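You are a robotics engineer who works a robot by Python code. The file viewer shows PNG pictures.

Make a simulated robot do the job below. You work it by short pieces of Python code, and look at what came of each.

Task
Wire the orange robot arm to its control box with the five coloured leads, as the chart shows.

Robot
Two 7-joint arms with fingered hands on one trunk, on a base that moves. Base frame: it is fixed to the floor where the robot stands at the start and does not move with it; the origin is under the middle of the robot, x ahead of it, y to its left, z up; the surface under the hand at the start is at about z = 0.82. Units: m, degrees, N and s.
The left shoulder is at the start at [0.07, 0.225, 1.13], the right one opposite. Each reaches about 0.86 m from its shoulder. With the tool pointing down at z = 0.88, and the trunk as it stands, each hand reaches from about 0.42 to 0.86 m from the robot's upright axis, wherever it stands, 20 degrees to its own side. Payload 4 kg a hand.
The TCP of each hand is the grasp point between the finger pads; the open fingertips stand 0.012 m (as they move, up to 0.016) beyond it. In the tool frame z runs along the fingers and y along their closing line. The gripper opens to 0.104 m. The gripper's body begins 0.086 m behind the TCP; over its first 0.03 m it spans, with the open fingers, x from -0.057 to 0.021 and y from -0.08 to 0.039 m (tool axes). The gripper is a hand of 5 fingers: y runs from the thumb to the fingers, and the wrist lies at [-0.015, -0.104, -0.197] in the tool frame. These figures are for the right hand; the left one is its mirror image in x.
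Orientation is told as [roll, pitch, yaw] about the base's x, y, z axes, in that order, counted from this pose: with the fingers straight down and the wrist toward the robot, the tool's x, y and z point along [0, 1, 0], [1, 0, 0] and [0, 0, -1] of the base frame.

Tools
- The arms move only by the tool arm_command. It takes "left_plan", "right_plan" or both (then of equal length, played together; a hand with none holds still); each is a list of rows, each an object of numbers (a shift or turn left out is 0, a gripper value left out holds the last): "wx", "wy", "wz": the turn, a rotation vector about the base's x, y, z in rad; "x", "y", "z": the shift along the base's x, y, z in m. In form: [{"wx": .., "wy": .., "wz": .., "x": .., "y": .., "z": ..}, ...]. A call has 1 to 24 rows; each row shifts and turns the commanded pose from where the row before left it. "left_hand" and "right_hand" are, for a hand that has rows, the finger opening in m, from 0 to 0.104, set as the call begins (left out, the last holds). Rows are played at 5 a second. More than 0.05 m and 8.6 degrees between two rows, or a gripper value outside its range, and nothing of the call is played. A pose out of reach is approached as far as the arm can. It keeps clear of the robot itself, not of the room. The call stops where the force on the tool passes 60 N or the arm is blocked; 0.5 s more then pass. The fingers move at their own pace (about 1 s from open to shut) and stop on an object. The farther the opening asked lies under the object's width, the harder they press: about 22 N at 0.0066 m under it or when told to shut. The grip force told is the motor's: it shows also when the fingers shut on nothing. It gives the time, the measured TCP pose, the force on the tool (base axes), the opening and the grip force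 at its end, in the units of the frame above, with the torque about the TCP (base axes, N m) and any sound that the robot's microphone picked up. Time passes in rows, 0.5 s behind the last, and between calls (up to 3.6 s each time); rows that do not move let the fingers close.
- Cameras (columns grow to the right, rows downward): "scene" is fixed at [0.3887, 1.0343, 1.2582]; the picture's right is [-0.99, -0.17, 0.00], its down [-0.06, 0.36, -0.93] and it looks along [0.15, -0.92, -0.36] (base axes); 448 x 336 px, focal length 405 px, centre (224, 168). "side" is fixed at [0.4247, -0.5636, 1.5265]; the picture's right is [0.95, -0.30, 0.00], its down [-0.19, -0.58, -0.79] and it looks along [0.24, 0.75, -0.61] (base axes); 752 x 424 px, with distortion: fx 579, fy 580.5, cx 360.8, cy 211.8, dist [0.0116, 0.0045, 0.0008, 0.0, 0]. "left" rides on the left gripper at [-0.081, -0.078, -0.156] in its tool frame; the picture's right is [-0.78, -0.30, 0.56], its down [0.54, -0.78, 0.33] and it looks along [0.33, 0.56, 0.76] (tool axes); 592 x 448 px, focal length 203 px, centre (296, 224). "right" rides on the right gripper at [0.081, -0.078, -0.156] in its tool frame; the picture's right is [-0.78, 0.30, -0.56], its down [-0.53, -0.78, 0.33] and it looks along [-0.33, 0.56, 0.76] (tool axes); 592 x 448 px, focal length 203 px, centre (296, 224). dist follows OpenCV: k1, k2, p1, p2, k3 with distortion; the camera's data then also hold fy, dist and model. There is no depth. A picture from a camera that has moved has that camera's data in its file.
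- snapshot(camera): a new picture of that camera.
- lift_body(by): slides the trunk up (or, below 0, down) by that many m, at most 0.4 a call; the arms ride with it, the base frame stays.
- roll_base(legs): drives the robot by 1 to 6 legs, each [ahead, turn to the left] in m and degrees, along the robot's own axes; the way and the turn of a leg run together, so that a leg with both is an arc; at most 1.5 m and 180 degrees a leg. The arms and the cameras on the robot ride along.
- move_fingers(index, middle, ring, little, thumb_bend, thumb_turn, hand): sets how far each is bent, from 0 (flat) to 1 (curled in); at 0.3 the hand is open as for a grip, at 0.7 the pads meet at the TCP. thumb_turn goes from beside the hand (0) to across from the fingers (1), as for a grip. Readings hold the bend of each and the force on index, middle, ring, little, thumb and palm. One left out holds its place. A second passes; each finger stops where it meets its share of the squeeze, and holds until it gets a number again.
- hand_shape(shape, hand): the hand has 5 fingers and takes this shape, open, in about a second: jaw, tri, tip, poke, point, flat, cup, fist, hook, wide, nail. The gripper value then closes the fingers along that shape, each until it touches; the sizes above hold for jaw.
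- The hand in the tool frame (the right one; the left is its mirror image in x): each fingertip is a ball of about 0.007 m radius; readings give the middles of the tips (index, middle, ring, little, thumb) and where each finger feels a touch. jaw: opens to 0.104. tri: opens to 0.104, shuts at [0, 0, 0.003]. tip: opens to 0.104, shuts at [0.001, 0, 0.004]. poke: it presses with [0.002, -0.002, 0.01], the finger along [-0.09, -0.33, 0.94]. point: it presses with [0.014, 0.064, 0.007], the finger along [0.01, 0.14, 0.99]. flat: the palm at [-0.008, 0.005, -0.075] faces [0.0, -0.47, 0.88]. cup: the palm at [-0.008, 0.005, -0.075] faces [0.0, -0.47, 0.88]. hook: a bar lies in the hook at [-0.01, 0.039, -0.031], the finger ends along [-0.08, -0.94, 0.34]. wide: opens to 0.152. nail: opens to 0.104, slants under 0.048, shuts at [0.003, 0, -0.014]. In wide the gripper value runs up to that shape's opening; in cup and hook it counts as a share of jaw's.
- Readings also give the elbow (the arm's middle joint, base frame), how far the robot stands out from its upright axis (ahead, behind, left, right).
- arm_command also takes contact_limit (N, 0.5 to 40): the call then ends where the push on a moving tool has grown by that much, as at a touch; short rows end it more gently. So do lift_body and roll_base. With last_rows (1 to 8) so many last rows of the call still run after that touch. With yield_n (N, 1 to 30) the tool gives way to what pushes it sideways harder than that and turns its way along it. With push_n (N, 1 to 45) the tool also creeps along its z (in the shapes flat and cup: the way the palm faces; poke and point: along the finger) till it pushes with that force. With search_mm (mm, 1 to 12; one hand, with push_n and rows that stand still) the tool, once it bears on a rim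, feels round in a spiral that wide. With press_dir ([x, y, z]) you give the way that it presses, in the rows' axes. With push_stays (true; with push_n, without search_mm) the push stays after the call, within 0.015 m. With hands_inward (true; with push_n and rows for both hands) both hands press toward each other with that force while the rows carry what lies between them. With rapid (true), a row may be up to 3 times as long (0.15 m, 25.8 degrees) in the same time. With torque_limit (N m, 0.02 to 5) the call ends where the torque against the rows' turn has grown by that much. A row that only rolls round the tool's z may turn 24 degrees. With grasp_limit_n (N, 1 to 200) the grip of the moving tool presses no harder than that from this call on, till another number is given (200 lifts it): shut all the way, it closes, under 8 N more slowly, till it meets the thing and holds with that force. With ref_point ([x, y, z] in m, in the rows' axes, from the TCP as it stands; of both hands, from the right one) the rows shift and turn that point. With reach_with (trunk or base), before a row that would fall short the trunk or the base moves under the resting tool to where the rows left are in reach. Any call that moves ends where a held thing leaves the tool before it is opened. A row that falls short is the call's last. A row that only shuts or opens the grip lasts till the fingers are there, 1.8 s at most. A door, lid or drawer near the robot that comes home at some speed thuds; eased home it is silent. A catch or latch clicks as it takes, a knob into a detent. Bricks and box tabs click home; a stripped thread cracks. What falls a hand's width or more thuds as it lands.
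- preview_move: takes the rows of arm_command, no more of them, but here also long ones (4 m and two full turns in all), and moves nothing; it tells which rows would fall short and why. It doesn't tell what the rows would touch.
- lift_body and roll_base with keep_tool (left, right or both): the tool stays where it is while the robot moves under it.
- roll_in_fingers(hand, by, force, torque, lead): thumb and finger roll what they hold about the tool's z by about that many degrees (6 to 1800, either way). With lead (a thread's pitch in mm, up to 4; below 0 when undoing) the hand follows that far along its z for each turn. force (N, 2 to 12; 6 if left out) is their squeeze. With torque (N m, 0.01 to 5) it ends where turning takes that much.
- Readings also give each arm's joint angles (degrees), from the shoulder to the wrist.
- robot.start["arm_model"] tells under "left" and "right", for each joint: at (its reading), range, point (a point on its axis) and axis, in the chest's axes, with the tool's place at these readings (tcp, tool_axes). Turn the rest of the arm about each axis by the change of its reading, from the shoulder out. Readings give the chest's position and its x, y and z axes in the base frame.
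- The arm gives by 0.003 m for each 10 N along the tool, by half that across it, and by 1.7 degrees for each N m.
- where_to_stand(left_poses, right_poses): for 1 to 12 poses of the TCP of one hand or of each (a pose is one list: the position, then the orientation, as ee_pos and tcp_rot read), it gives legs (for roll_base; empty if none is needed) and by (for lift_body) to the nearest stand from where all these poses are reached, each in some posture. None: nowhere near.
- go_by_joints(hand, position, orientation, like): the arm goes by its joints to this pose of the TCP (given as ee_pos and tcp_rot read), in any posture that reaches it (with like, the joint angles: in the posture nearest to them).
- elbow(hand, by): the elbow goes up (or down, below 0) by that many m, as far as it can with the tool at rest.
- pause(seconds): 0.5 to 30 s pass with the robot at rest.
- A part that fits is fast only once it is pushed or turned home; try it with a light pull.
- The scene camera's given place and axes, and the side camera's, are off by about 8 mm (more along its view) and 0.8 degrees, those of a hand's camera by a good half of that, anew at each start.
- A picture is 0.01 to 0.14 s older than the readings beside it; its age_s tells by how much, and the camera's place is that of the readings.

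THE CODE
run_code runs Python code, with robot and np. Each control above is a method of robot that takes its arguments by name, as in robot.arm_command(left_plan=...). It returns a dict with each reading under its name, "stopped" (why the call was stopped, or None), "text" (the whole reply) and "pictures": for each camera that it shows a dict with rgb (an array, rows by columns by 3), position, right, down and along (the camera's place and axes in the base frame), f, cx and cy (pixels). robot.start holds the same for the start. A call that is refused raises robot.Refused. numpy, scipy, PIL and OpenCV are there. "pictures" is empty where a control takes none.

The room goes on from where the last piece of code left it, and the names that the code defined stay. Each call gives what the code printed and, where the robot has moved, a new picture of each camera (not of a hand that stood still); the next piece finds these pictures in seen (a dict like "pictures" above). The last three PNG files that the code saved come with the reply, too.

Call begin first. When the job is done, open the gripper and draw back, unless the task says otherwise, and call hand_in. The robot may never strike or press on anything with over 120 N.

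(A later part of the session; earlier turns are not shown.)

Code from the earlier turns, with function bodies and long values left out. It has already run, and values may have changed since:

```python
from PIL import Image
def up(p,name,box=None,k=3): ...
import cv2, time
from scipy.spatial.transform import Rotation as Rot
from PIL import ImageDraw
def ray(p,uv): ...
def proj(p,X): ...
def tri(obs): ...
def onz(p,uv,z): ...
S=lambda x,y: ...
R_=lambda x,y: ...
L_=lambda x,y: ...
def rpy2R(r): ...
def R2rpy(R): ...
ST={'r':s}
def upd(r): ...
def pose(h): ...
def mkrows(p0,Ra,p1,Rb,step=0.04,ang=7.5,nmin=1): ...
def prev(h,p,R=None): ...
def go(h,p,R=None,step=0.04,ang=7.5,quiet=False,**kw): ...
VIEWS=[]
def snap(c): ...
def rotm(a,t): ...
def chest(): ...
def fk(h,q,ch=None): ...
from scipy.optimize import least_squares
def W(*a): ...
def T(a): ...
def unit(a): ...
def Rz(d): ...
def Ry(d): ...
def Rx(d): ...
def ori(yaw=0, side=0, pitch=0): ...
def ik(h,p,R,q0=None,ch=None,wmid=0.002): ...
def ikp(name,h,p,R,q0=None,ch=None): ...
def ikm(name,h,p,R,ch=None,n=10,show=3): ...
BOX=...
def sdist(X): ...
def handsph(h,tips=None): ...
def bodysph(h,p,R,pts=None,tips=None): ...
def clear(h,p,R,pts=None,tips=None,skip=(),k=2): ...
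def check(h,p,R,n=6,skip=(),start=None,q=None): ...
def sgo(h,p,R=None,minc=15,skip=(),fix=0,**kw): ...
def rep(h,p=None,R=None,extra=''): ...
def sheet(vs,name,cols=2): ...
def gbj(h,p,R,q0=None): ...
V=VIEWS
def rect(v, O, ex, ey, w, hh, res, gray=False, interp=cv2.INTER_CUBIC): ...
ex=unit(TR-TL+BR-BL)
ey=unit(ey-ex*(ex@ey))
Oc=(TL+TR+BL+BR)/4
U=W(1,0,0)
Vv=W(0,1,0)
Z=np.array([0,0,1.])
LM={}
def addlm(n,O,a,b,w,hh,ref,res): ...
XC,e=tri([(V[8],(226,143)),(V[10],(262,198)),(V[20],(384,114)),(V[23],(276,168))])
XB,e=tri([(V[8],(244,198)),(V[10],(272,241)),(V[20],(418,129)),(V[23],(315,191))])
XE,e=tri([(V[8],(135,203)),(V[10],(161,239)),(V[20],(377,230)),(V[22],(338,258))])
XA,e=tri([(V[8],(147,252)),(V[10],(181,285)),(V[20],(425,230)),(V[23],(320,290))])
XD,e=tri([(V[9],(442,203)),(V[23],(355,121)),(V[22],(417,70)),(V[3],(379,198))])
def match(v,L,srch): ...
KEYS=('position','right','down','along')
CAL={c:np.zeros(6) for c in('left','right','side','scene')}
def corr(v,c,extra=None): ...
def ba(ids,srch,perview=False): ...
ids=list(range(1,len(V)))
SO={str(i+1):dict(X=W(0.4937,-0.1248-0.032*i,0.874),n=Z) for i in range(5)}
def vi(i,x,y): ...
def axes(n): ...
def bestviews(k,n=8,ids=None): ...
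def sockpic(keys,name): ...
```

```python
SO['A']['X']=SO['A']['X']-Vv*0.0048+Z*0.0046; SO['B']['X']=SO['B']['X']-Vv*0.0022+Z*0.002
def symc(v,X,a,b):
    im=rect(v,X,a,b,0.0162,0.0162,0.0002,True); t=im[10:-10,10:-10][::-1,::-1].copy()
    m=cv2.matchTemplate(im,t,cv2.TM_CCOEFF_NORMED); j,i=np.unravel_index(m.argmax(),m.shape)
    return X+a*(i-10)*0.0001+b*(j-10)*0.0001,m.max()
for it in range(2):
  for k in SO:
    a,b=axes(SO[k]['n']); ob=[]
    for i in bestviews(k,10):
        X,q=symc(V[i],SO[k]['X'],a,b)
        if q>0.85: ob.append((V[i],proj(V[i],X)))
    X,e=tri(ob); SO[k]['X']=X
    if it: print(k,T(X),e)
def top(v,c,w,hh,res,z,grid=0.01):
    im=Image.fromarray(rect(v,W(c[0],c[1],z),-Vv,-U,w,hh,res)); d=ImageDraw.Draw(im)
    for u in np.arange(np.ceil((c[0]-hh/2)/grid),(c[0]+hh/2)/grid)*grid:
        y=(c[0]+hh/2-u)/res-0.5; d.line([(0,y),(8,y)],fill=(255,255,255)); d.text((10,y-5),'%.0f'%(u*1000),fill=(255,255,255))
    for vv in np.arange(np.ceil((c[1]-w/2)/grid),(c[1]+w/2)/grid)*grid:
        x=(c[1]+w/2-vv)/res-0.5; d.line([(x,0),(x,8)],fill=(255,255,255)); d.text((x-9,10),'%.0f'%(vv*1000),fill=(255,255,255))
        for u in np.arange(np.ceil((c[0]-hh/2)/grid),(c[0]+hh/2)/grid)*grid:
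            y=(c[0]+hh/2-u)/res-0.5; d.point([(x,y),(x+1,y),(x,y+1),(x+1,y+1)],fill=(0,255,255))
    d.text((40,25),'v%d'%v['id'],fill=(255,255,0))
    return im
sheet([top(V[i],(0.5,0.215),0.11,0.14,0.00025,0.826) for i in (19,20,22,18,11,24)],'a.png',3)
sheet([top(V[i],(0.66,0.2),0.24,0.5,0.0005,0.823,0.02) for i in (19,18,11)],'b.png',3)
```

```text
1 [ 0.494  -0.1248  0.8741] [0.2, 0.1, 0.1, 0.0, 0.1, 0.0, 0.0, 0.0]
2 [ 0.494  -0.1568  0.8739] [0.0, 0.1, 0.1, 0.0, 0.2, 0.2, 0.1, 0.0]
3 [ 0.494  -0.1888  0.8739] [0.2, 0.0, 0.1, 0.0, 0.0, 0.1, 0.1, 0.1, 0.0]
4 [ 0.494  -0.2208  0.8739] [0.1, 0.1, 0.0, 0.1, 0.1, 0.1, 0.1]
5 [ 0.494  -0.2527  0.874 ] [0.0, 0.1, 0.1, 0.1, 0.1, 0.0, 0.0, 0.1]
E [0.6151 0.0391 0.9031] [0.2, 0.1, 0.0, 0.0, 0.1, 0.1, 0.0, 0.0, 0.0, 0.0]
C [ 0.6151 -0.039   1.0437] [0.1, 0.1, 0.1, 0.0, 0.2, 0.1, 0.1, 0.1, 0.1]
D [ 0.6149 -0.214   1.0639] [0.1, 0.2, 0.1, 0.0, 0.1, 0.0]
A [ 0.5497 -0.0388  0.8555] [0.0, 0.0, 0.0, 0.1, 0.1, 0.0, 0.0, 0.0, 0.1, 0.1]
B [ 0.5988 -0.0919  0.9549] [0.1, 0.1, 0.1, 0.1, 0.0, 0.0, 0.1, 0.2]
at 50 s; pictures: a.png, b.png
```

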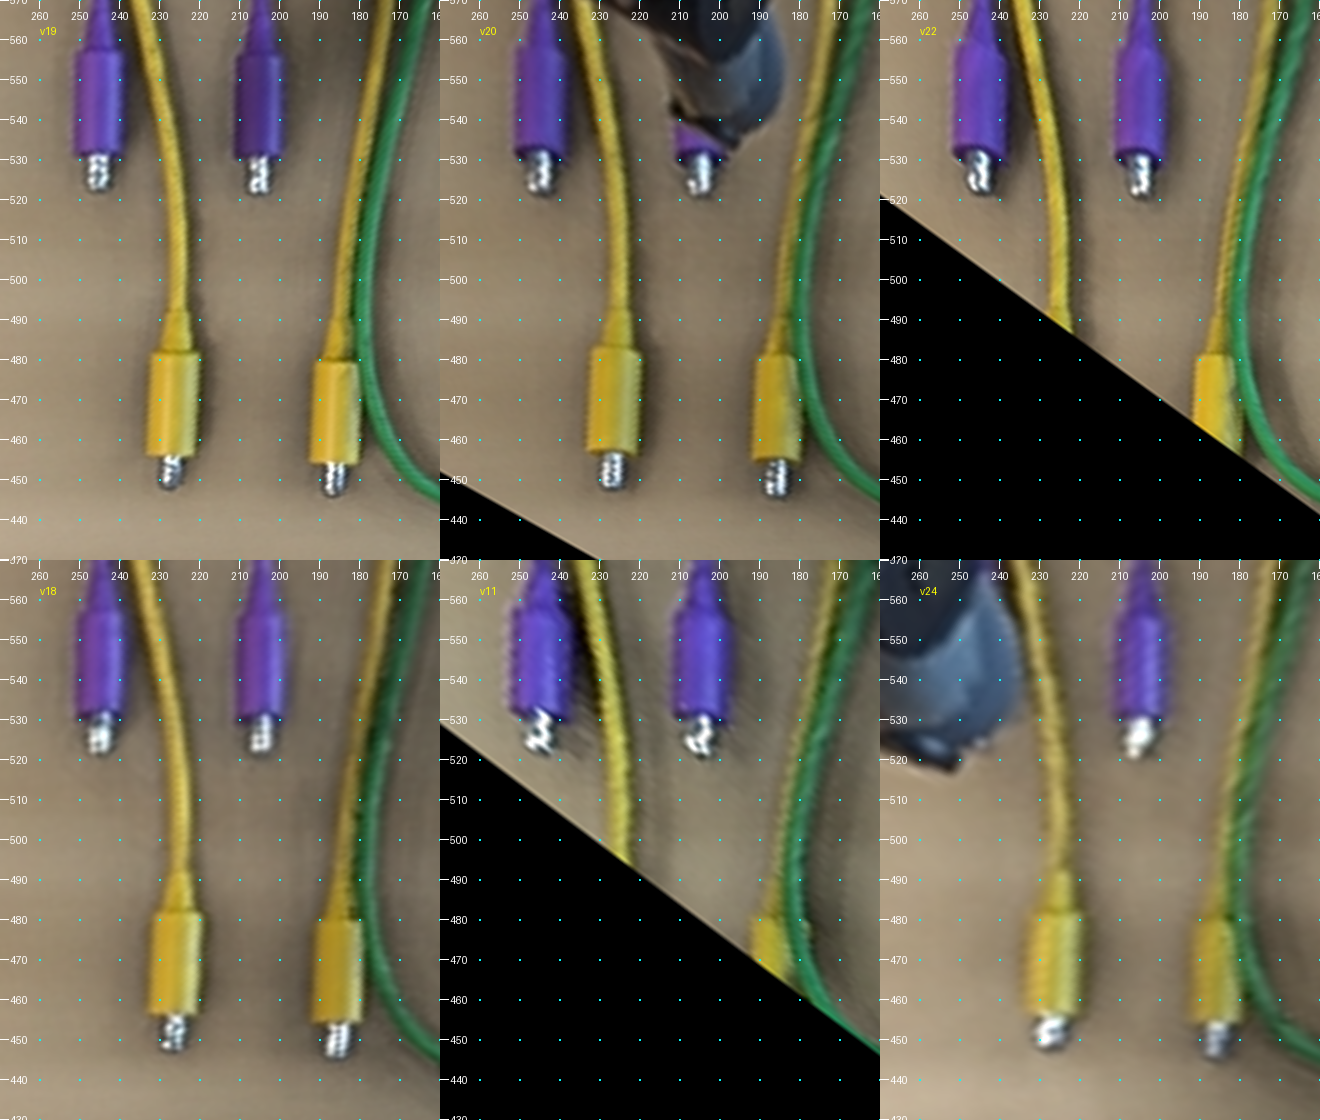

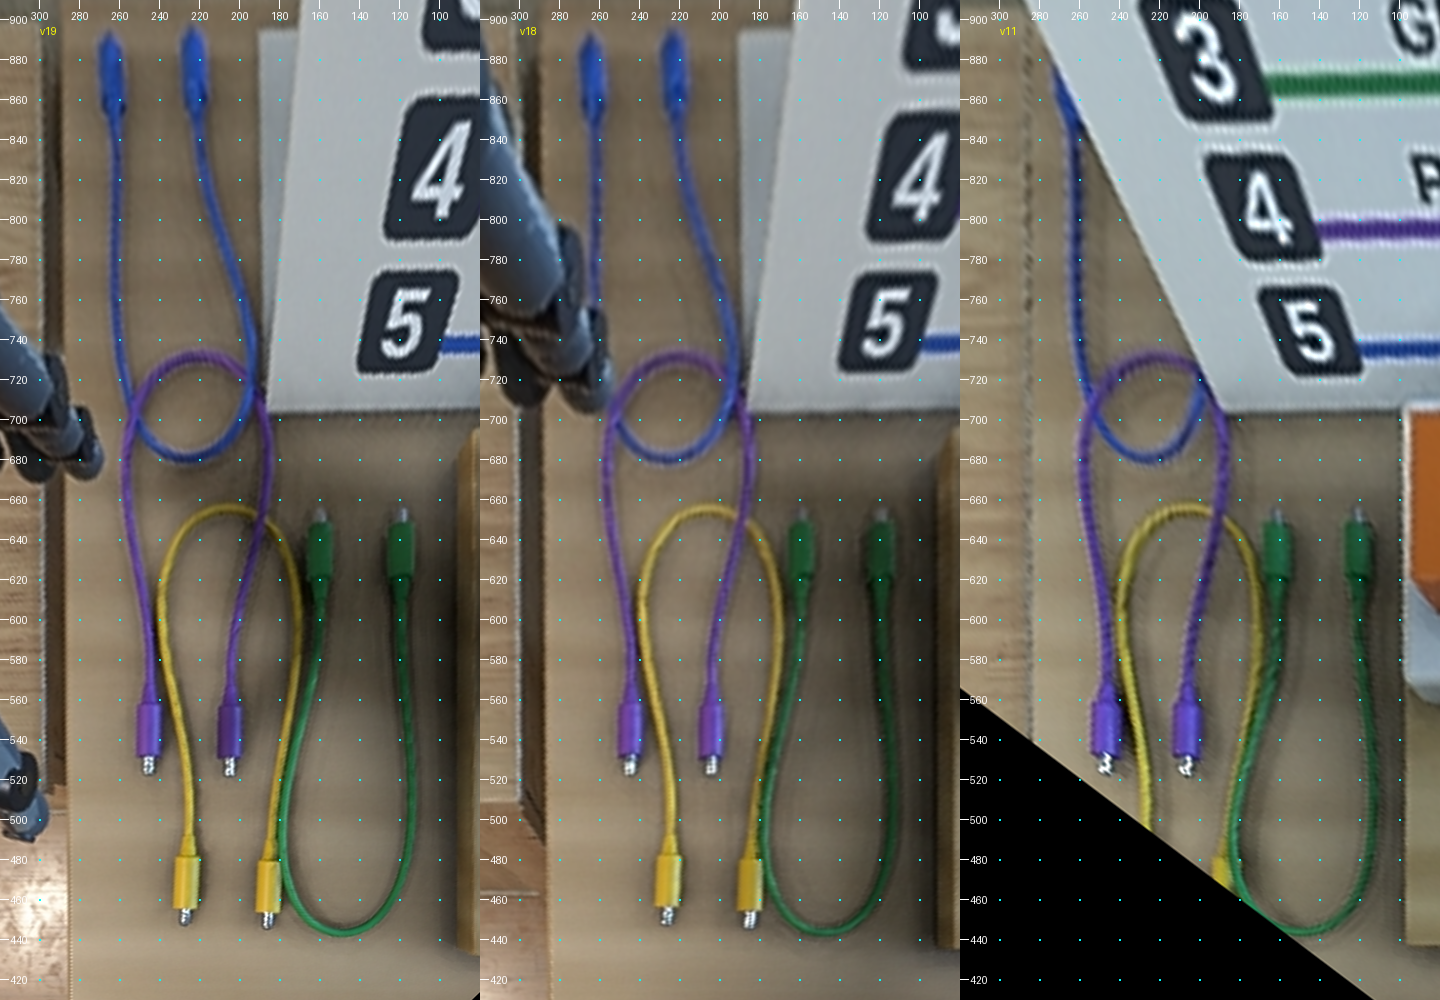

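```python
BOX.update(table=[0.37,0.97,-1.0,0.287,0.6,0.82],counter=[0.48,0.97,0.297,1.6,0.2,0.83],board=[0.44,0.69,-0.28,0.09,0.8,0.839],cbox=[0.449,0.521,-0.277,-0.100,0.8,0.874],
  base=[0.549,0.682,-0.118,0.082,0.8,0.868],E=[0.579,0.652,0.013,0.066,0.8,0.9035],Cbox=[0.594,0.636,-0.065,-0.013,0.99,1.044],Dbox=[0.582,0.636,-0.235,-0.19,0.99,1.064])
CH=[(0.705,0.82),(0.857,1.09),(-0.235,0.19)]
def localize(v,srch=0.005,verbose=False):
    v['raw']={k:np.array(v[k]) for k in KEYS} if 'raw' not in v else v['raw']
    v.update(corr(v,CAL[v['cam']]))
    if v['cam']=='scene': return v
    o=[(L['X'],match(v,L,srch)) for L in LM.values()]; o=[x for x in o if x[1] is not None]
    v['nlm']=len(o)
    if o:
        X=np.array([x[0] for x in o]); uv=np.array([x[1] for x in o])
        def res(x):
            w=dict(v); w.update(corr(v,CAL[v['cam']],x)); return np.r_[(proj(w,X)-uv).ravel(),x/np.array([.0005]*3+[.001]*3)*0.05]
        r=least_squares(res,np.zeros(6),loss='soft_l1',f_scale=0.1,x_scale=0.001)
        v.update(corr(v,CAL[v['cam']],r.x)); v['rms']=float(np.sqrt((r.fun[:-6]**2).mean()))
        if verbose: print(v['id'],v['cam'],len(o),round(v['rms'],2),(r.x[:3]*1000).round(1))
    return v
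def snap(c):
    r=robot.snapshot(camera=c); p=dict(r['pictures'][c]); p['cam']=c
    if c in('left','right'): p['tool']=pose(c)
    p['id']=len(VIEWS); VIEWS.append(p); return localize(p)
HE={}
for h in('left','right'):
    vv=[v for v in V if v['cam']==h]
    t=np.mean([v['tool'][1].T@(v['position']-v['tool'][0]) for v in vv],0)
    Rm=Rot.from_matrix([v['tool'][1].T@np.array([v['right'],v['down'],v['along']]).T for v in vv]).mean().as_matrix()
    HE[h]=(t,Rm); print(h,t)
def toolfrom(v):
    t,Rm=HE[v['cam']]; R=np.array([v['right'],v['down'],v['along']]).T@Rm.T
    U_,_,Vt=np.linalg.svd(R); R=U_@Vt
    return v['position']-R@t,R
def grip(h,o,n=1,**kw):
    return upd(robot.arm_command(**{h+'_plan':[{'x':0}]*n,h+'_hand':o},**kw))
sgo('left',W(0.50,0.05,1.18),ori(-25,-20,-20))
sgo('right',W(0.46,-0.15,1.2),ori(20,30,-20))
ims=[]
for sh in('jaw','tri','tip','nail'):
    upd(robot.hand_shape(shape=sh,hand='right'))
    for o in(0.04,0.025,0.012):
        r=grip('right',o,3); print(sh,o,r['right_opening'],r['right_bend'],(np.array(r['right_fingertips'])*1000).round(1).tolist())
    ims.append(snap('left')); ims.append(snap('right'))
sheet(ims,'a.png')
```

```text
left [-0.082  -0.0773 -0.1595]
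right [ 0.076  -0.075  -0.1507]
left T [0.5001 0.0499 1.1806] err [ 0.1 -0.1  0.6] 0.4deg F [-0.9 -0.1  0.4] open 0.1037 grip 0.0 q [ 43  28 -26 127  50 -81  36] [(127, 'Cbox', 'tip0'), (161, 'arm', 'tip0'), np.float64(0.17)]
right T [ 0.4611 -0.151   1.2015] err [ 1.1 -1.   1.5] 0.0deg F [-0.6 -0.9 -0.1] open 0.1036 grip 0.0 q [ 30  43  -4 132  72 -76  34] [(84, 'grip', 'tip1'), (126, 'Dbox', 'tip0'), np.float64(0.17)]
jaw 0.04 0.04 [0.55, 0.55, 0.54, 0.55, 0.55, 1.0] [[5.3, 26.7, 4.5], [-11.4, 27.8, 4.3], [-27.1, 27.7, 0.5], [-42.3, 29.8, -11.8], [-0.1, -26.9, 3.4]]
jaw 0.025 0.0233 [0.61, 0.6, 0.6, 0.6, 0.62, 1.0] [[5.4, 19.0, 3.2], [-10.8, 20.0, 4.1], [-26.5, 19.8, 0.0], [-42.8, 23.3, -12.1], [-0.1, -19.6, 2.6]]
jaw 0.012 0.0108 [0.65, 0.65, 0.65, 0.65, 0.65, 1.0] [[6.2, 13.5, 4.1], [-10.6, 13.0, 5.0], [-27.2, 13.5, 0.7], [-43.9, 15.6, -11.4], [-0.3, -12.7, 1.8]]
tri 0.04 0.0398 [0.55, 0.55, 0.95, 0.96, 0.55, 1.0] [[9.1, 26.4, 4.0], [-9.0, 25.8, 3.9], [-24.9, -6.9, -54.8], [-36.5, -7.9, -61.7], [0.1, -27.8, 2.8]]
tri 0.025 0.0252 [0.61, 0.6, 0.95, 0.96, 0.6, 1.0] [[8.3, 18.8, 4.1], [-9.1, 19.6, 4.3], [-24.9, -6.9, -54.8], [-36.5, -7.9, -61.7], [0.2, -19.8, 2.4]]
tri 0.012 0.0103 [0.65, 0.66, 0.95, 0.96, 0.66, 1.0] [[8.7, 13.8, 4.0], [-8.8, 12.1, 4.4], [-24.9, -6.9, -54.8], [-36.5, -7.9, -61.7], [0.3, -12.6, 3.0]]
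tip 0.04 0.0419 [0.54, 0.93, 0.95, 0.96, 0.53, 1.0] [[-0.1, 26.9, 4.3], [-8.4, -4.3, -47.4], [-24.9, -6.9, -54.8], [-36.7, -8.0, -61.5], [-0.2, -28.1, 3.1]]
tip 0.025 0.0245 [0.6, 0.93, 0.95, 0.96, 0.6, 1.0] [[-0.1, 19.9, 4.0], [-8.4, -4.3, -47.4], [-24.9, -6.9, -54.8], [-35.2, -7.0, -61.0], [-0.5, -20.3, 2.6]]
tip 0.012 0.0117 [0.65, 0.93, 0.95, 0.96, 0.65, 1.0] [[0.6, 13.2, 4.3], [-8.9, -3.5, -48.1], [-24.8, -6.1, -55.5], [-37.1, -8.4, -62.1], [0.2, -14.4, 3.0]]
nail 0.04 0.0408 [0.65, 0.93, 0.95, 0.96, 0.42, 1.0] [[0.7, 26.5, -13.9], [-9.0, -3.9, -47.5], [-25.2, -6.4, -55.9], [-35.7, -8.7, -61.9], [1.6, -28.3, -15.0]]
nail 0.025 0.0249 [0.71, 0.93, 0.95, 0.96, 0.5, 1.0] [[3.5, 19.5, -13.8], [-9.0, -3.9, -47.5], [-25.2, -6.4, -55.9], [-36.4, -8.0, -60.8], [1.5, -20.0, -14.6]]
nail 0.012 0.0115 [0.74, 0.93, 0.95, 0.96, 0.5, 1.0] [[2.7, 12.8, -14.2], [-9.0, -3.9, -47.5], [-25.2, -6.4, -55.9], [-36.3, -6.9, -61.3], [2.4, -14.9, -15.7]]
at 76 s; pictures: scene, right, left, side, a.png
```

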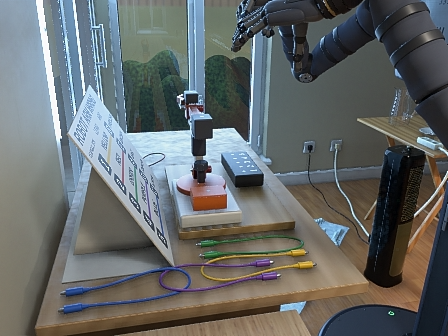

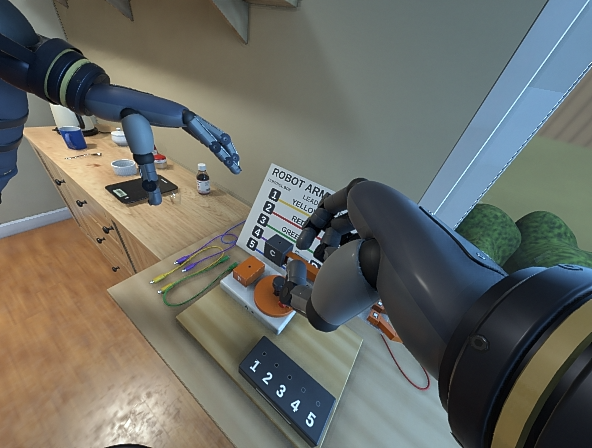

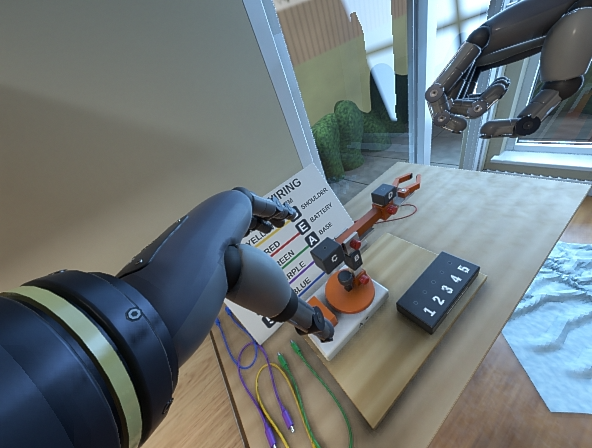

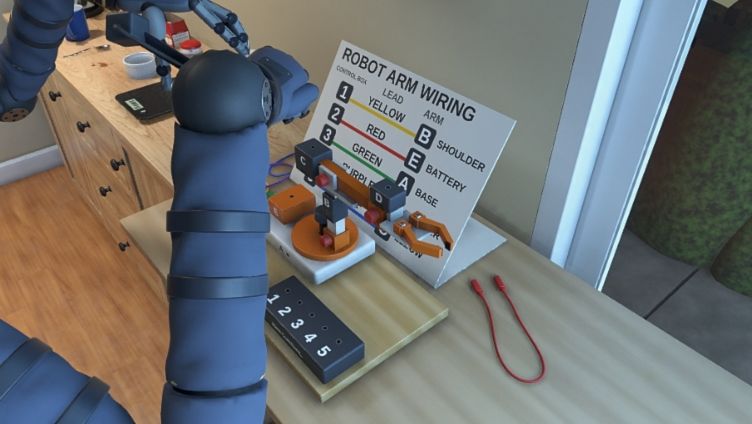

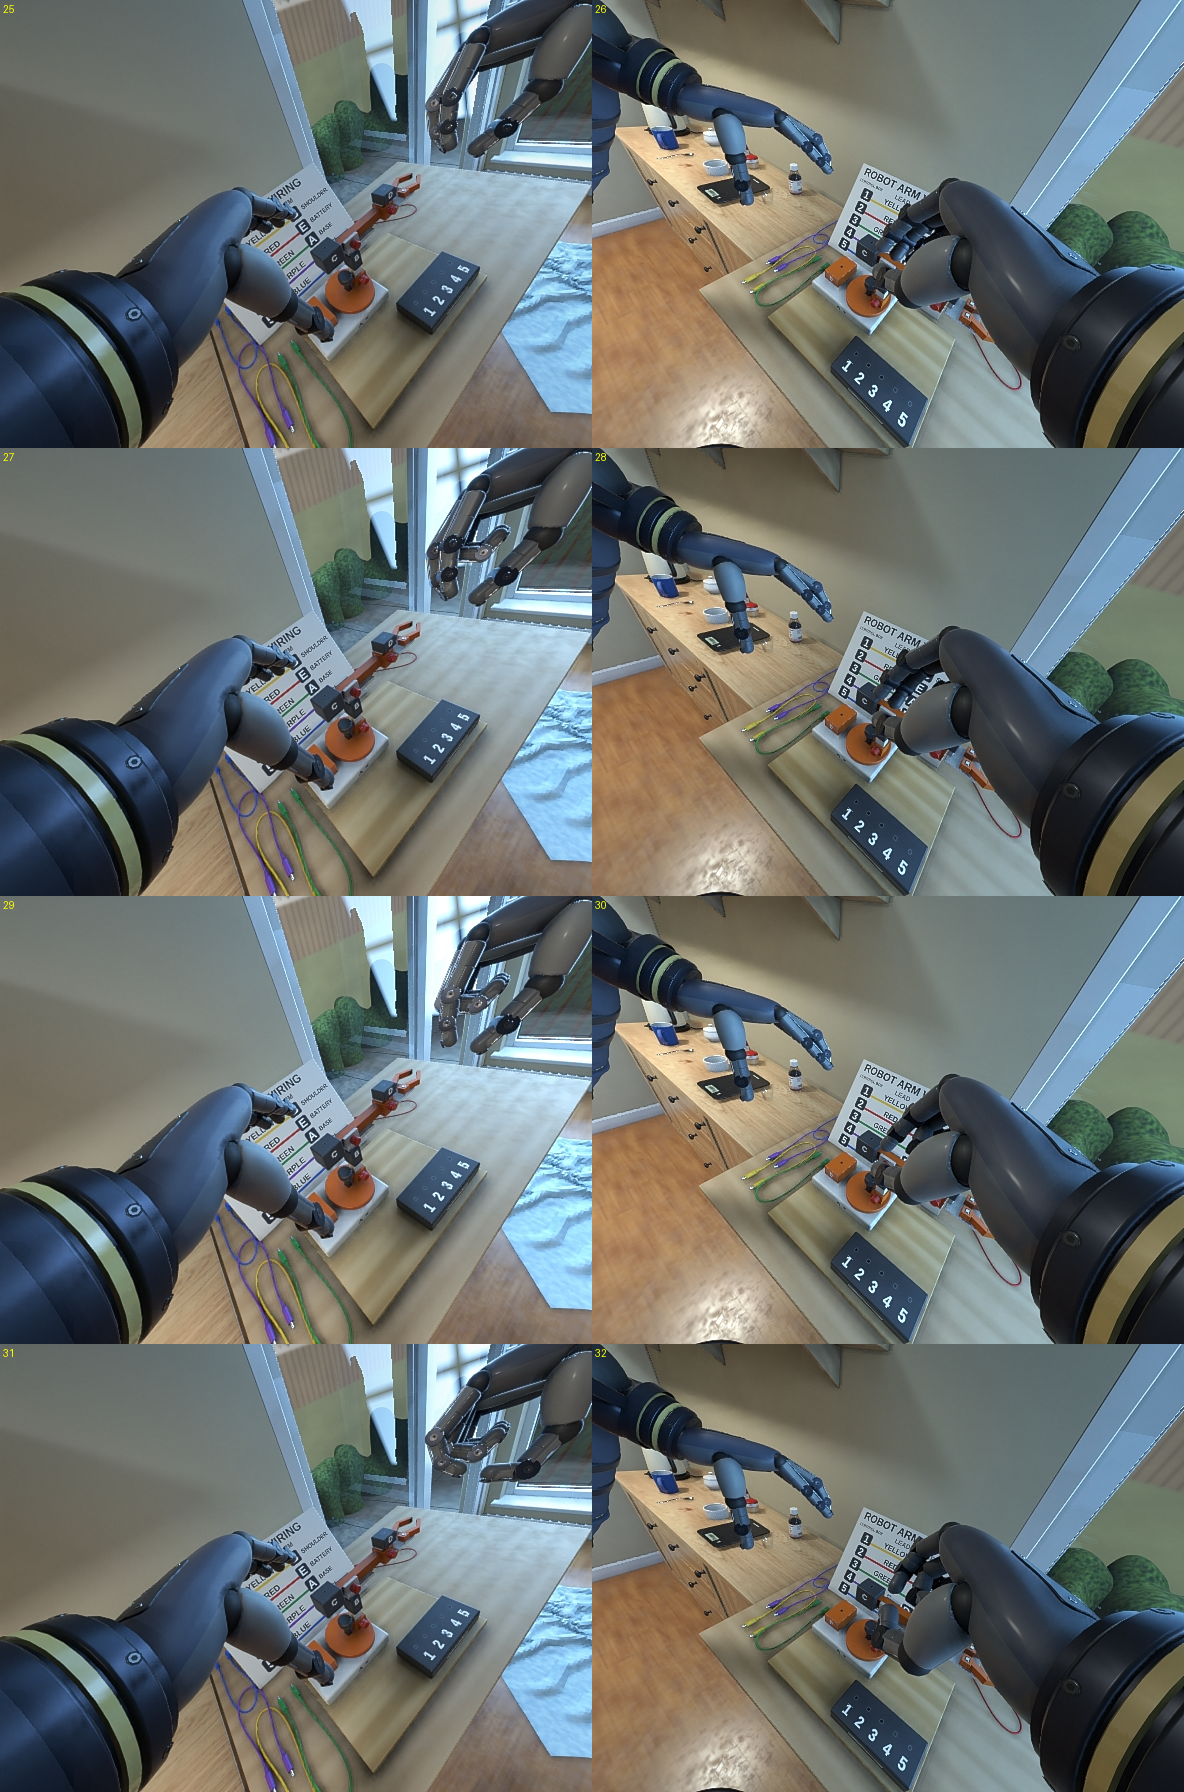

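```python
def gridim(v,O,a,b,w,hh,res,grid=0.01,lab=None):
    im=Image.fromarray(rect(v,O,a,b,w,hh,res)); d=ImageDraw.Draw(im)
    xs=np.arange(-int(w/2/grid),int(w/2/grid)+1)*grid; ys=np.arange(-int(hh/2/grid),int(hh/2/grid)+1)*grid
    for x in xs:
        for y in ys:
            px=(x+w/2)/res-0.5; py=(y+hh/2)/res-0.5
            if abs(x)+abs(y)<1e-9: d.ellipse([px-2,py-2,px+2,py+2],outline=(255,0,0))
            else: d.point([(px,py),(px+1,py),(px,py+1),(px+1,py+1)],fill=(0,255,255))
    d.text((3,3),'v%d %s'%(v['id'],lab or ''),fill=(255,255,0))
    return im
tp,tR=pose('right')
print(tR.T@(V[25]['position']-tp))
sheet([gridim(V[i],tp-0.04*tR[:,2],-tR[:,1],tR[:,2],0.16,0.14,0.00025) for i in(25,27,29,31)],'a.png')
```

```text
[0.2762 0.0364 0.0285]
at 76 s; pictures: a.png
```

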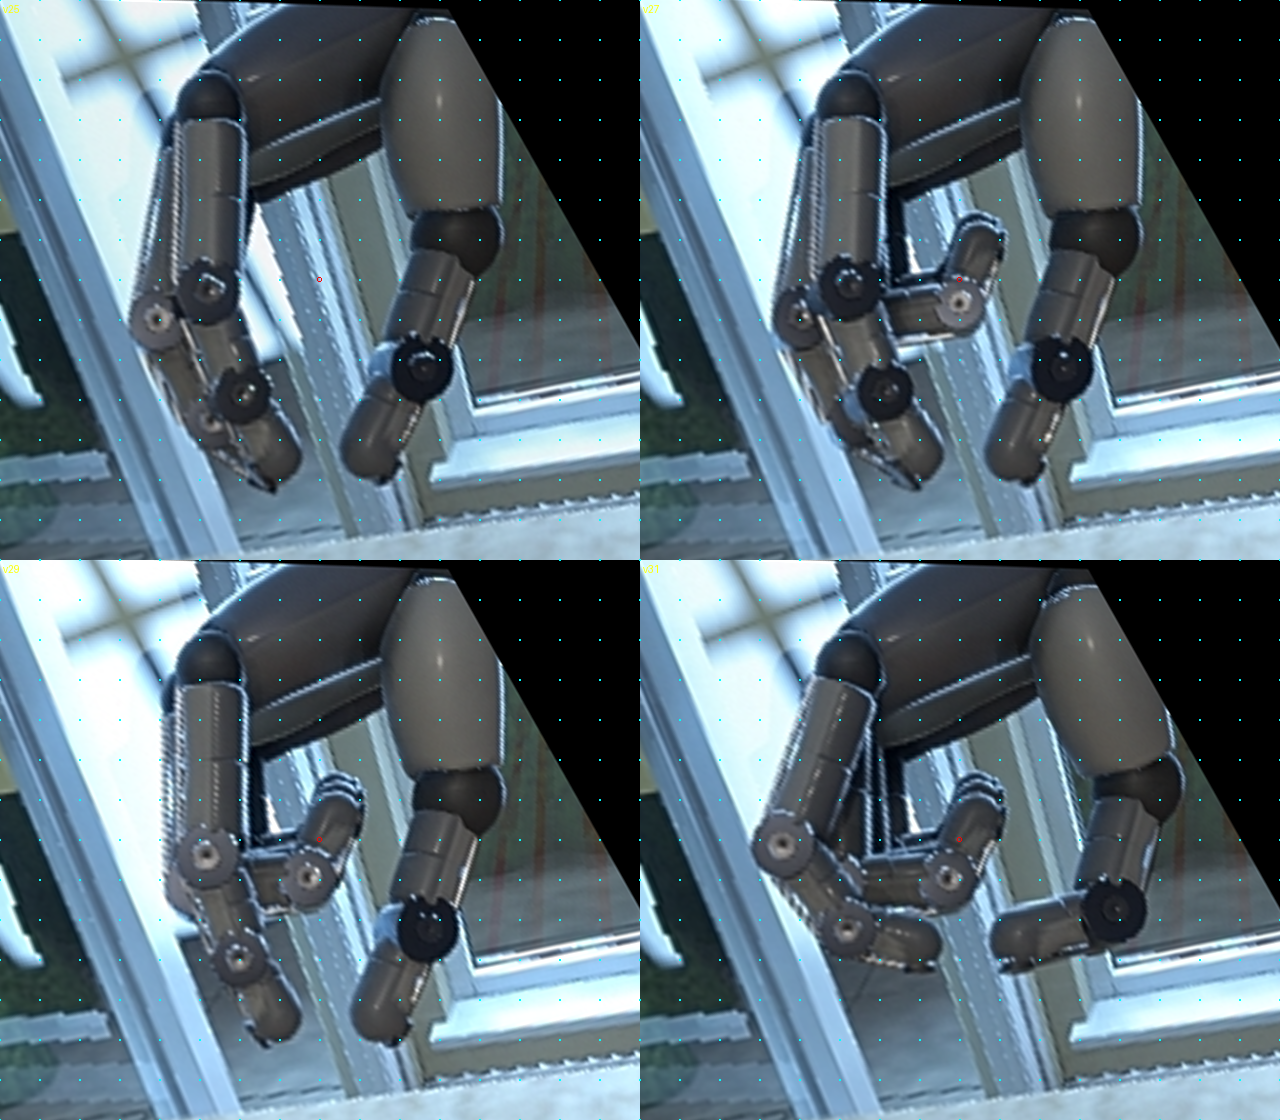

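```python
def handsph(h,tips=None):
    sx=1 if h=='right' else -1
    op=ST['r'][h+'_opening'] if tips is None else tips
    d=(op-0.012)/2; shp=ST['r'][h+'_shape']
    w=np.array([-0.015,-0.104,-0.197]);a=np.array([0,0.602,0.7985])
    Sx=[(w,0.05,'wrist'),(w+a*0.05,0.045,'flange'),(w+a*0.09,0.034,'heel'),([0.079,-0.08,-0.16],0.024,'cam'),([0.045,-0.075,-0.16],0.012,'stalk')]
    for x in(-0.04,-0.018,0.004):
        Sx+=[([x,-0.02,-0.112],0.018,'palm'),([x,0.005,-0.095],0.018,'palm')]
    def chain(name,pts,r):
        for i in range(len(pts)-1):
            for t in(0,0.5): Sx.append((np.array(pts[i])*(1-t)+np.array(pts[i+1])*t,r[i]*(1-t)+r[i+1]*t,name if i<len(pts)-2 or t==0 else 'tip_'+name))
        Sx.append((np.array(pts[-1]),r[-1],'tip_'+name))
    chain('index',[(0.012,0.028,-0.085),(0.007,0.029+0.5*d,-0.037),(0.003,0.021+0.85*d,-0.011),(0,0.013+d,0.004)],[0.01,0.008,0.0075,0.007])
    chain('thumb',[(0.006,-0.03,-0.10),(0.003,-0.036-0.4*d,-0.05),(0.001,-0.027-0.8*d,-0.018),(0,-0.0135-d,0.003)],[0.016,0.012,0.008,0.007])
    if shp in('tip','nail'):
        chain('c_mid',[(-0.009,0.03,-0.08),(-0.009,0.029,-0.032),(-0.009,0.002,-0.030)],[0.01,0.008,0.008])
    else: chain('mid',[(-0.009,0.03,-0.08),(-0.009,0.036+0.5*d,-0.035),(-0.009,0.024+0.85*d,-0.01),(-0.01,0.013+d,0.004)],[0.01,0.008,0.0075,0.007])
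    if shp in('tip','nail','tri'):
        chain('c_ring',[(-0.029,0.028,-0.082),(-0.028,0.026,-0.036),(-0.026,0.0,-0.037)],[0.01,0.008,0.008])
        chain('c_little',[(-0.048,0.022,-0.088),(-0.046,0.02,-0.044),(-0.04,-0.002,-0.044)],[0.01,0.008,0.008])
    else:
        chain('ring',[(-0.029,0.028,-0.082),(-0.028,0.033+0.5*d,-0.038),(-0.027,0.013+d,0.0)],[0.01,0.008,0.007])
        chain('little',[(-0.048,0.022,-0.088),(-0.046,0.03+0.5*d,-0.046),(-0.043,0.015+d,-0.014)],[0.01,0.008,0.007])
    return np.array([x[0] for x in Sx],float)*[sx,1,1],np.array([x[1] for x in Sx]),[x[2].replace('tip_c_','c_') for x in Sx]
for h in('left','right'):
    upd(robot.hand_shape(shape='tip',hand=h)); grip(h,0.026,1)
sgo('left',W(0.50,0.15,1.15),ori(-25,-20,-20))
pt=W(0.48,-0.2,1.0); Rt=ori(0,30,0)
sgo('right',pt,Rt)
def meas(h):
    v=snap(h); p,R=toolfrom(v); return p,R,v
def step(h,d=(0,0,0),w=(0,0,0),n=1,**kw):
    d=np.array(d,float)/n; w=np.array(w,float)/n
    return upd(robot.arm_command(**{h+'_plan':[dict(x=d[0],y=d[1],z=d[2],wx=w[0],wy=w[1],wz=w[2])]*n},**kw))
p0,R_0,v=meas('right'); print('vis',(T(p0-pt)*1000).round(2),v['nlm'],v['rms'])
for d in[(0,0,0),(0.001,0,0),(0.001,0,0),(-0.002,0,0),(0,0.001,0),(0,-0.001,0),(0,0,-0.001),(0,0,-0.005),(0,0,-0.01),(0,0,0.016)]:
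    step('right',W(d)); p,R,v=meas('right'); print(d,'vis',(T(p-pt)*1000).round(2),'read',(T(pose('right')[0]-pt)*1000).round(2),np.degrees(T(Rot.from_matrix(R@Rt.T).as_rotvec())).round(2),v['nlm'])
```

```text
left T [0.5    0.15   1.1496] err [ 0.   0.  -0.4] 0.2deg F [-0.6 -0.1  0.3] open 0.0245 grip 0.0 q [ 30  42 -12 126  64 -72  23] [(163, 'Cbox', 'tip_index'), (182, 'arm', 'tip_index'), np.float64(0.17)]
right T [ 0.4753 -0.1991  1.0006] err [-4.7  0.9  0.6] 0.4deg F [-0.  -0.5  0. ] open 0.0286 grip 0.1 q [  7  40  -7 124  50 -71  39] [(60, 'arm', 'index'), (61, 'Dbox', 'index'), np.float64(1.0)]
vis [-3.97  0.71  0.82] 19 0.028740893877184908
(0, 0, 0) vis [-4.02  0.95  1.58] read [-4.53  0.99  0.9 ] [ 0.1  -0.13  0.27] 18
(0.001, 0, 0) vis [-2.08  1.06  1.46] read [-2.02  1.06  0.8 ] [ 0.1  -0.18  0.29] 21
(0.001, 0, 0) vis [-0.82  1.15  1.35] read [-0.33  0.16  1.2 ] [ 0.09 -0.16  0.27] 21
(-0.002, 0, 0) vis [-2.4   1.72  0.59] read [-2.41  1.97 -0.1 ] [ 0.1  -0.18  0.27] 19
(0, 0.001, 0) vis [-2.39  1.81 -0.17] read [-2.31  1.93 -0.3 ] [ 0.1  -0.14  0.28] 19
(0, -0.001, 0) vis [-2.38  1.46  0.04] read [-1.85  0.67 -1.8 ] [ 0.11 -0.17  0.29] 18
(0, 0, -0.001) vis [-2.31  0.72 -0.87] read [-1.69  0.82 -1.8 ] [ 0.09 -0.18  0.28] 20
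(0, 0, -0.005) vis [-3.09  1.   -5.36] read [-2.8  -0.35 -7.1 ] [ 0.13 -0.19  0.27] 17
(0, 0, -0.01) vis [ -3.21   1.01 -16.58] read [ -3.21   0.78 -16.8 ] [ 0.13 -0.1   0.3 ] 16
(0, 0, 0.016) vis [-3.25  0.06 -0.23] read [-3.47  0.14  0.3 ] [ 0.03 -0.18  0.29] 20
at 90 s; pictures: scene, right, left, side
```

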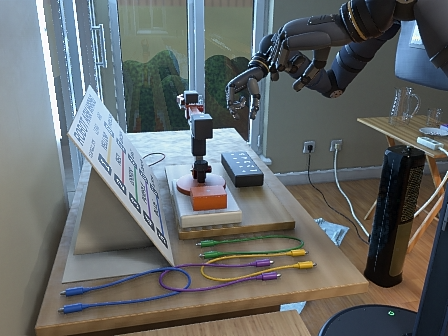

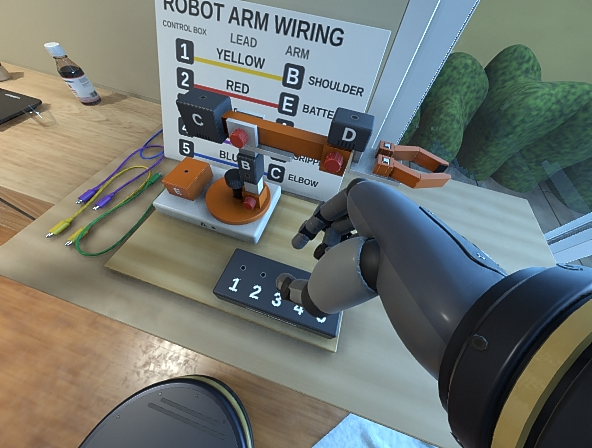

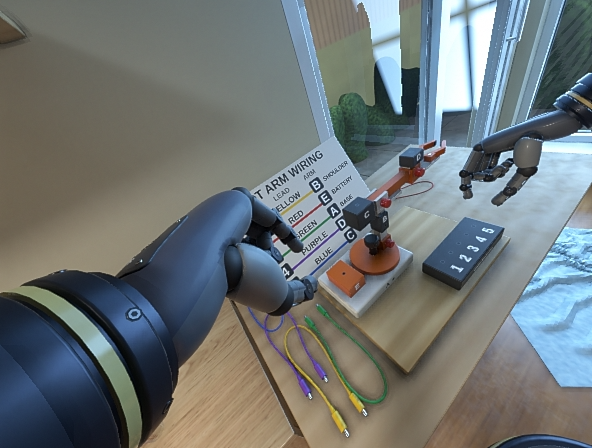

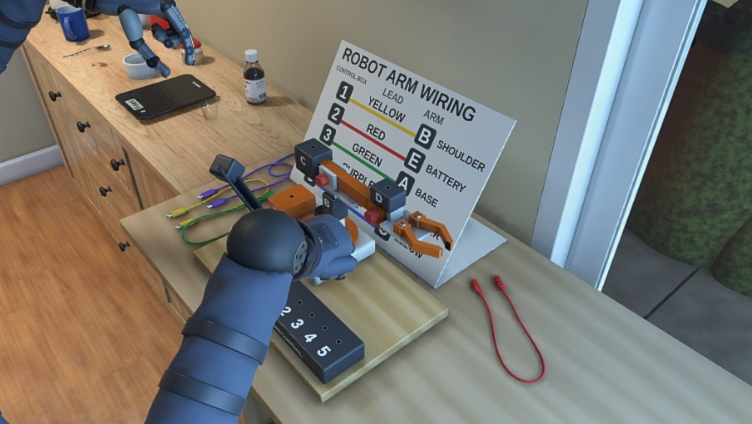

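```python
HUE=dict(red=356,yellow=48,green=140,blue=218,purple=268)
def colprob(rgb,col):
    x=rgb.astype(np.float32)+1; r,g,b=x[...,0],x[...,1],x[...,2]; m=np.maximum(x.max(-1),25)
    if col=='red': f=(r-np.maximum(g,b)-1.5*np.maximum(g-b-0.05*m,0))/m; return np.clip((f-0.05)/0.35,0,1)
    if col=='yellow': f=(g-b-np.maximum(r-g-0.25*m,0)*2-np.maximum(g-r,0)*2)/m; return np.clip((f-0.3)/0.25,0,1)
    if col=='green': f=(g-r-np.maximum(b-g*0.85,0)*2)/m; return np.clip((f-0.02)/0.35,0,1)
    if col=='blue': f=(b-r-np.maximum(r-g,0)*3)/m; return np.clip((f-0.3)/0.25,0,1)
    if col=='purple': f=np.minimum((b-g)/m,2.0*(r-g)/m+0.1); return np.clip((f-0.08)/0.3,0,1)
def pixrays(v,uv):
    x=(uv[...,0]-v['cx'])/v['f']; y=(uv[...,1]-v['cy'])/v.get('fy',v['f'])
    if 'dist' in v:
        r2=x*x+y*y; k=1+v['dist'][0]*r2; x0,y0=x,y; x=(x0-2*v['dist'][2]*x0*y0)/k; y=(y0-v['dist'][2]*(r2+2*y0*y0))/k
    d=x[...,None]*v['right']+y[...,None]*v['down']+v['along']; return d/np.linalg.norm(d,axis=-1,keepdims=True)
def perp(d):
    a=np.cross(d,Z if abs(d[2])<0.9 else U); a=unit(a); return a,np.cross(d,a)
BL_=0.013; BR_=0.006; TIP=0.022
def sdfplug(X,c,d):
    q=X-c; a=q@d; r=np.sqrt(np.maximum((q*q).sum(-1)-a*a,1e-12))
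    def cyl(a0,hl,R):
        da=np.abs(a-a0)-hl; dr=r-R; return np.hypot(np.maximum(da,0),np.maximum(dr,0))+np.minimum(np.maximum(da,dr),0)
    return np.minimum(cyl(0,BL_,BR_),cyl(-0.018,0.005,0.0034)),cyl(-0.035,0.012,0.004)
def outline(v,c,d,n=24):
    a,b=perp(d); t=np.linspace(0,2*np.pi,n,endpoint=False); ring=np.cos(t)[:,None]*a+np.sin(t)[:,None]*b
    out=[]
    for a0,a1,r0,r1 in((-BL_,BL_,BR_,BR_),(-0.023,-BL_,0.003,0.0038),(BL_,TIP,0.0027,0.002)):
        uv=proj(v,np.vstack([c+d*a0+ring*r0,c+d*a1+ring*r1])).astype(np.float32); out.append(cv2.convexHull(uv)[:,0])
    return out
def zoom(v,X,size=0.07,px=380,plugs=(),pts=(),lab=''):
    uv=proj(v,X); dep=(X-v['position'])@v['along']; hw=max(size/2*v['f']/dep,12); k=px/(2*hw)
    M=np.array([[k,0,px/2-k*(uv[0]-0.5)-0.5],[0,k,px/2-k*(uv[1]-0.5)-0.5]])
    im=Image.fromarray(cv2.warpAffine(v['rgb'],M,(px,px),flags=cv2.INTER_CUBIC)); dr=ImageDraw.Draw(im)
    f=lambda q:(np.array(q)-uv)*k+px/2-0.5
    for c,d in plugs:
        for o in outline(v,c,d):
            o=f(o); o=np.vstack([o,o[:1]])
            for i in range(len(o)-1):
                L=np.linalg.norm(o[i+1]-o[i])
                for t in np.arange(0,L,5): p_=o[i]+(o[i+1]-o[i])*t/max(L,1e-6); dr.point([tuple(p_),(p_[0]+1,p_[1])],fill=(255,255,255))
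    for Xp in pts:
        q=f(proj(v,Xp)); dr.line([(q[0]-4,q[1]),(q[0]+4,q[1])],fill=(0,255,255)); dr.line([(q[0],q[1]-4),(q[0],q[1]+4)],fill=(0,255,255))
    dr.text((3,3),'v%d %s %s'%(v['id'],v['cam'],lab),fill=(255,255,0)); v['zm']=(uv,k,px)
    return im
def unz(v,x,y):
    uv,k,px=v['zm']; return (v,(np.array([x,y])+0.5-px/2)/k+uv)
def fitplug(vs,col,c,d,z=None,occ=None,prior=None,iters=3):
    c=np.array(c,float); d=unit(d)
    for it in range(iters):
        data=[]
        for v in vs:
            uv=proj(v,c); dep=(c-v['position'])@v['along']; dist=np.linalg.norm(c-v['position']); hw=int(0.035*v['f']/dep*dist/dep)+3; H,Wd=v['rgb'].shape[:2]
            xs=np.arange(max(int(uv[0])-hw,0),min(int(uv[0])+hw,Wd)); ys=np.arange(max(int(uv[1])-hw,0),min(int(uv[1])+hw,H))
            if len(xs)<3 or len(ys)<3 or dep<0.02: continue
            g=np.stack(np.meshgrid(xs,ys),-1); pr=colprob(v['rgb'][ys[0]:ys[-1]+1,xs[0]:xs[-1]+1],col).ravel(); D=pixrays(v,g+0.5).reshape(-1,3)
            t0=(c-v['position'])@D.T; X=v['position']+D[:,None]*(t0[:,None]+np.linspace(-0.03,0.03,61))[...,None]
            sp,sc=sdfplug(X,c,d); sp=sp.min(1); sc=sc.min(1); keep=(sp<(0.006 if it==0 else 0.003))&~((sc<0.0005)&(sp>-0.001))
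            wt=np.ones(len(D))
            if occ is not None:
                Xo,ro=occ; q=Xo-v['position']; to=D@q.T; dd=np.sqrt(np.maximum((q*q).sum(1)-to**2,0))-ro
                ts=t0+np.linspace(-0.03,0.03,61)[sdfplug(X,c,d)[0].argmin(1)]
                hid=((dd<0.0015)&(to<ts[:,None]+0.002)).any(1); wt[hid&(pr<0.8)]=0
            keep&=wt>0
            data.append((v,X[keep][:,::2] if it==0 else X[keep],pr[keep],dep/v['f']*(dep/dist)**0.5))
        a,b=perp(d)
        def un(x):
            cc=c+x[:3]; dd=unit(d+a*x[3]*50+b*x[4]*50); return cc,dd
        def res(x):
            cc,dd=un(x); o=[]
            for v,X,pr,pm in data:
                sp=sdfplug(X,cc,dd)[0].min(1); o.append(1/(1+np.exp(np.clip(sp/(pm*(0.9 if it==0 else 0.35)),-30,30)))-pr)
            if z is not None: o.append([(cc[2]-z)/0.0003,dd[2]/0.02])
            if prior is not None: o.append(prior(cc,dd))
            o.append(x/0.02); return np.concatenate(o)
        r=least_squares(res,np.zeros(5),diff_step=None,x_scale=0.001,loss='soft_l1',f_scale=0.4,max_nfev=25,jac='2-point')
        c,d=un(r.x)
    return c,d,float(np.sqrt((r.fun**2).mean()))
def pdesc(c,d): return 'c %s d %s az %.1f el %.1f'%(T(c),T(d).round(3),np.degrees(np.arctan2(T(d)[1],T(d)[0])),np.degrees(np.arcsin(d[2])))
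vs=[V[15],V[14],V[13],V[3]]
PL={}
for n,uv in(('R1',(204,156)),('R2',(228,152))):
    c=onz(V[15],uv,0.826); t0=time.time(); c,d,e=fitplug(vs,'red',c,W(0.2,1,0),z=0.826); PL[n]=(c,d); print(n,pdesc(c,d),e,time.time()-t0)
sheet([zoom(v,(PL['R1'][0]+PL['R2'][0])/2,0.09,plugs=[PL['R1'],PL['R2']]) for v in vs]+[top(V[15],(0.76,-0.38),0.3,0.3,0.0008,0.823,0.02)],'a.png',3)
```

```text
R1 c [ 0.7641 -0.2779  0.826 ] d [0.421 0.907 0.001] az 65.1 el 0.0 0.10997703974890563 3.007727861404419
R2 c [ 0.8001 -0.2963  0.8259] d [ 0.458  0.889 -0.001] az 62.7 el -0.1 0.1098992504265718 3.3299102783203125
at 90 s; pictures: a.png
```

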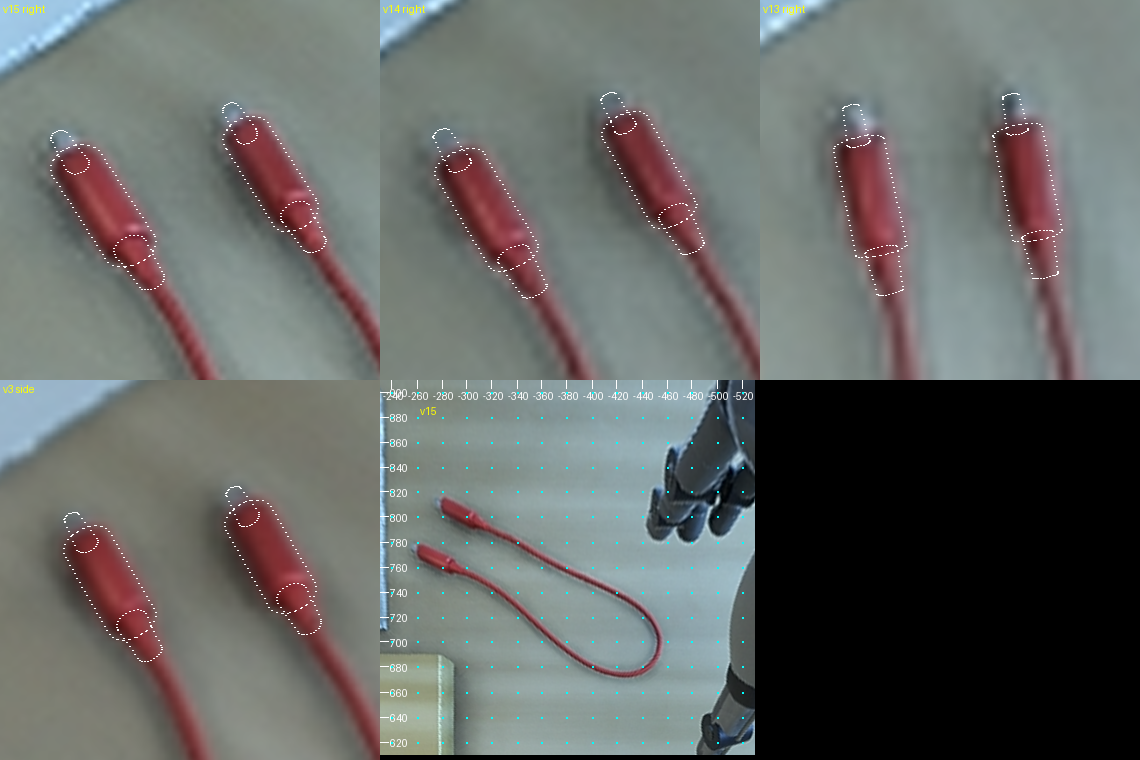

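```python
g1=tri([(V[14],(161,201)),(V[3],(440,256)),(V[13],(257,287))]); g2=tri([(V[14],(174,186)),(V[3],(450,249)),(V[13],(268,280))]); print(T(g1[0]),g1[1],T(g2[0]),g2[1])
g3=tri([(V[14],(87,141)),(V[3],(402,224)),(V[13],(227,244))]); print(T(g3[0]),g3[1])
sgo('right',W(0.48,-0.40,1.0),ori(10,25,0))
r=upd(robot.lift_body(by=-0.09,keep_tool='both')); rep('left'); rep('right'); print(r['chest position'])
PIN=np.array([0,0,0.0035])
Rt=ori(5,22,0); pt=W(0.674,-0.422,0.8275)-Rt@PIN
print(check('right',pt+Z*0.04,Rt)); print(check('right',pt,Rt,skip=('tip',)))
```

```text
[ 0.6056 -0.3257  1.0224] [1.6, 0.6, 0.8] [ 0.6219 -0.3263  1.0272] [1.9, 0.6, 0.9]
[ 0.6044 -0.256   1.033 ] [1.9, 0.7, 0.6]
right T [ 0.4814 -0.3984  0.9993] err [ 1.4  1.6 -0.7] 0.4deg F [-0.1 -0.4  0.7] open 0.0286 grip 0.1 q [  2  55  11  99  83 -71  -1] [(64, 'Dbox', 'index'), (66, 'grip', 'index'), np.float64(0.17)]
left T [0.5005 0.1501 1.1494]  F [-0.  -0.1 -0.7] open 0.0245 grip 0.0 q [ 47  42 -13 124  71 -83  30] 
right T [ 0.481  -0.3976  1.0004]  F [1.1 0.2 1. ] open 0.0286 grip 0.1 q [  9  62  13 102  88 -78   7] 
[0.0002, -0.001, 1.1956]
([(40, 'table', 'tip_index'), (63, 'grip', 'cam'), np.float64(1.0)], 44, np.float64(0.0), array([ 52.,  42., -30.,  46.,  80., -62., -17.]))
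([(15, 'table', 'index'), (63, 'grip', 'cam'), np.float64(1.0)], 37, np.float64(0.0), array([ 50.,  38., -25.,  39.,  77., -60., -24.]))
at 94 s; pictures: scene, right, side
```

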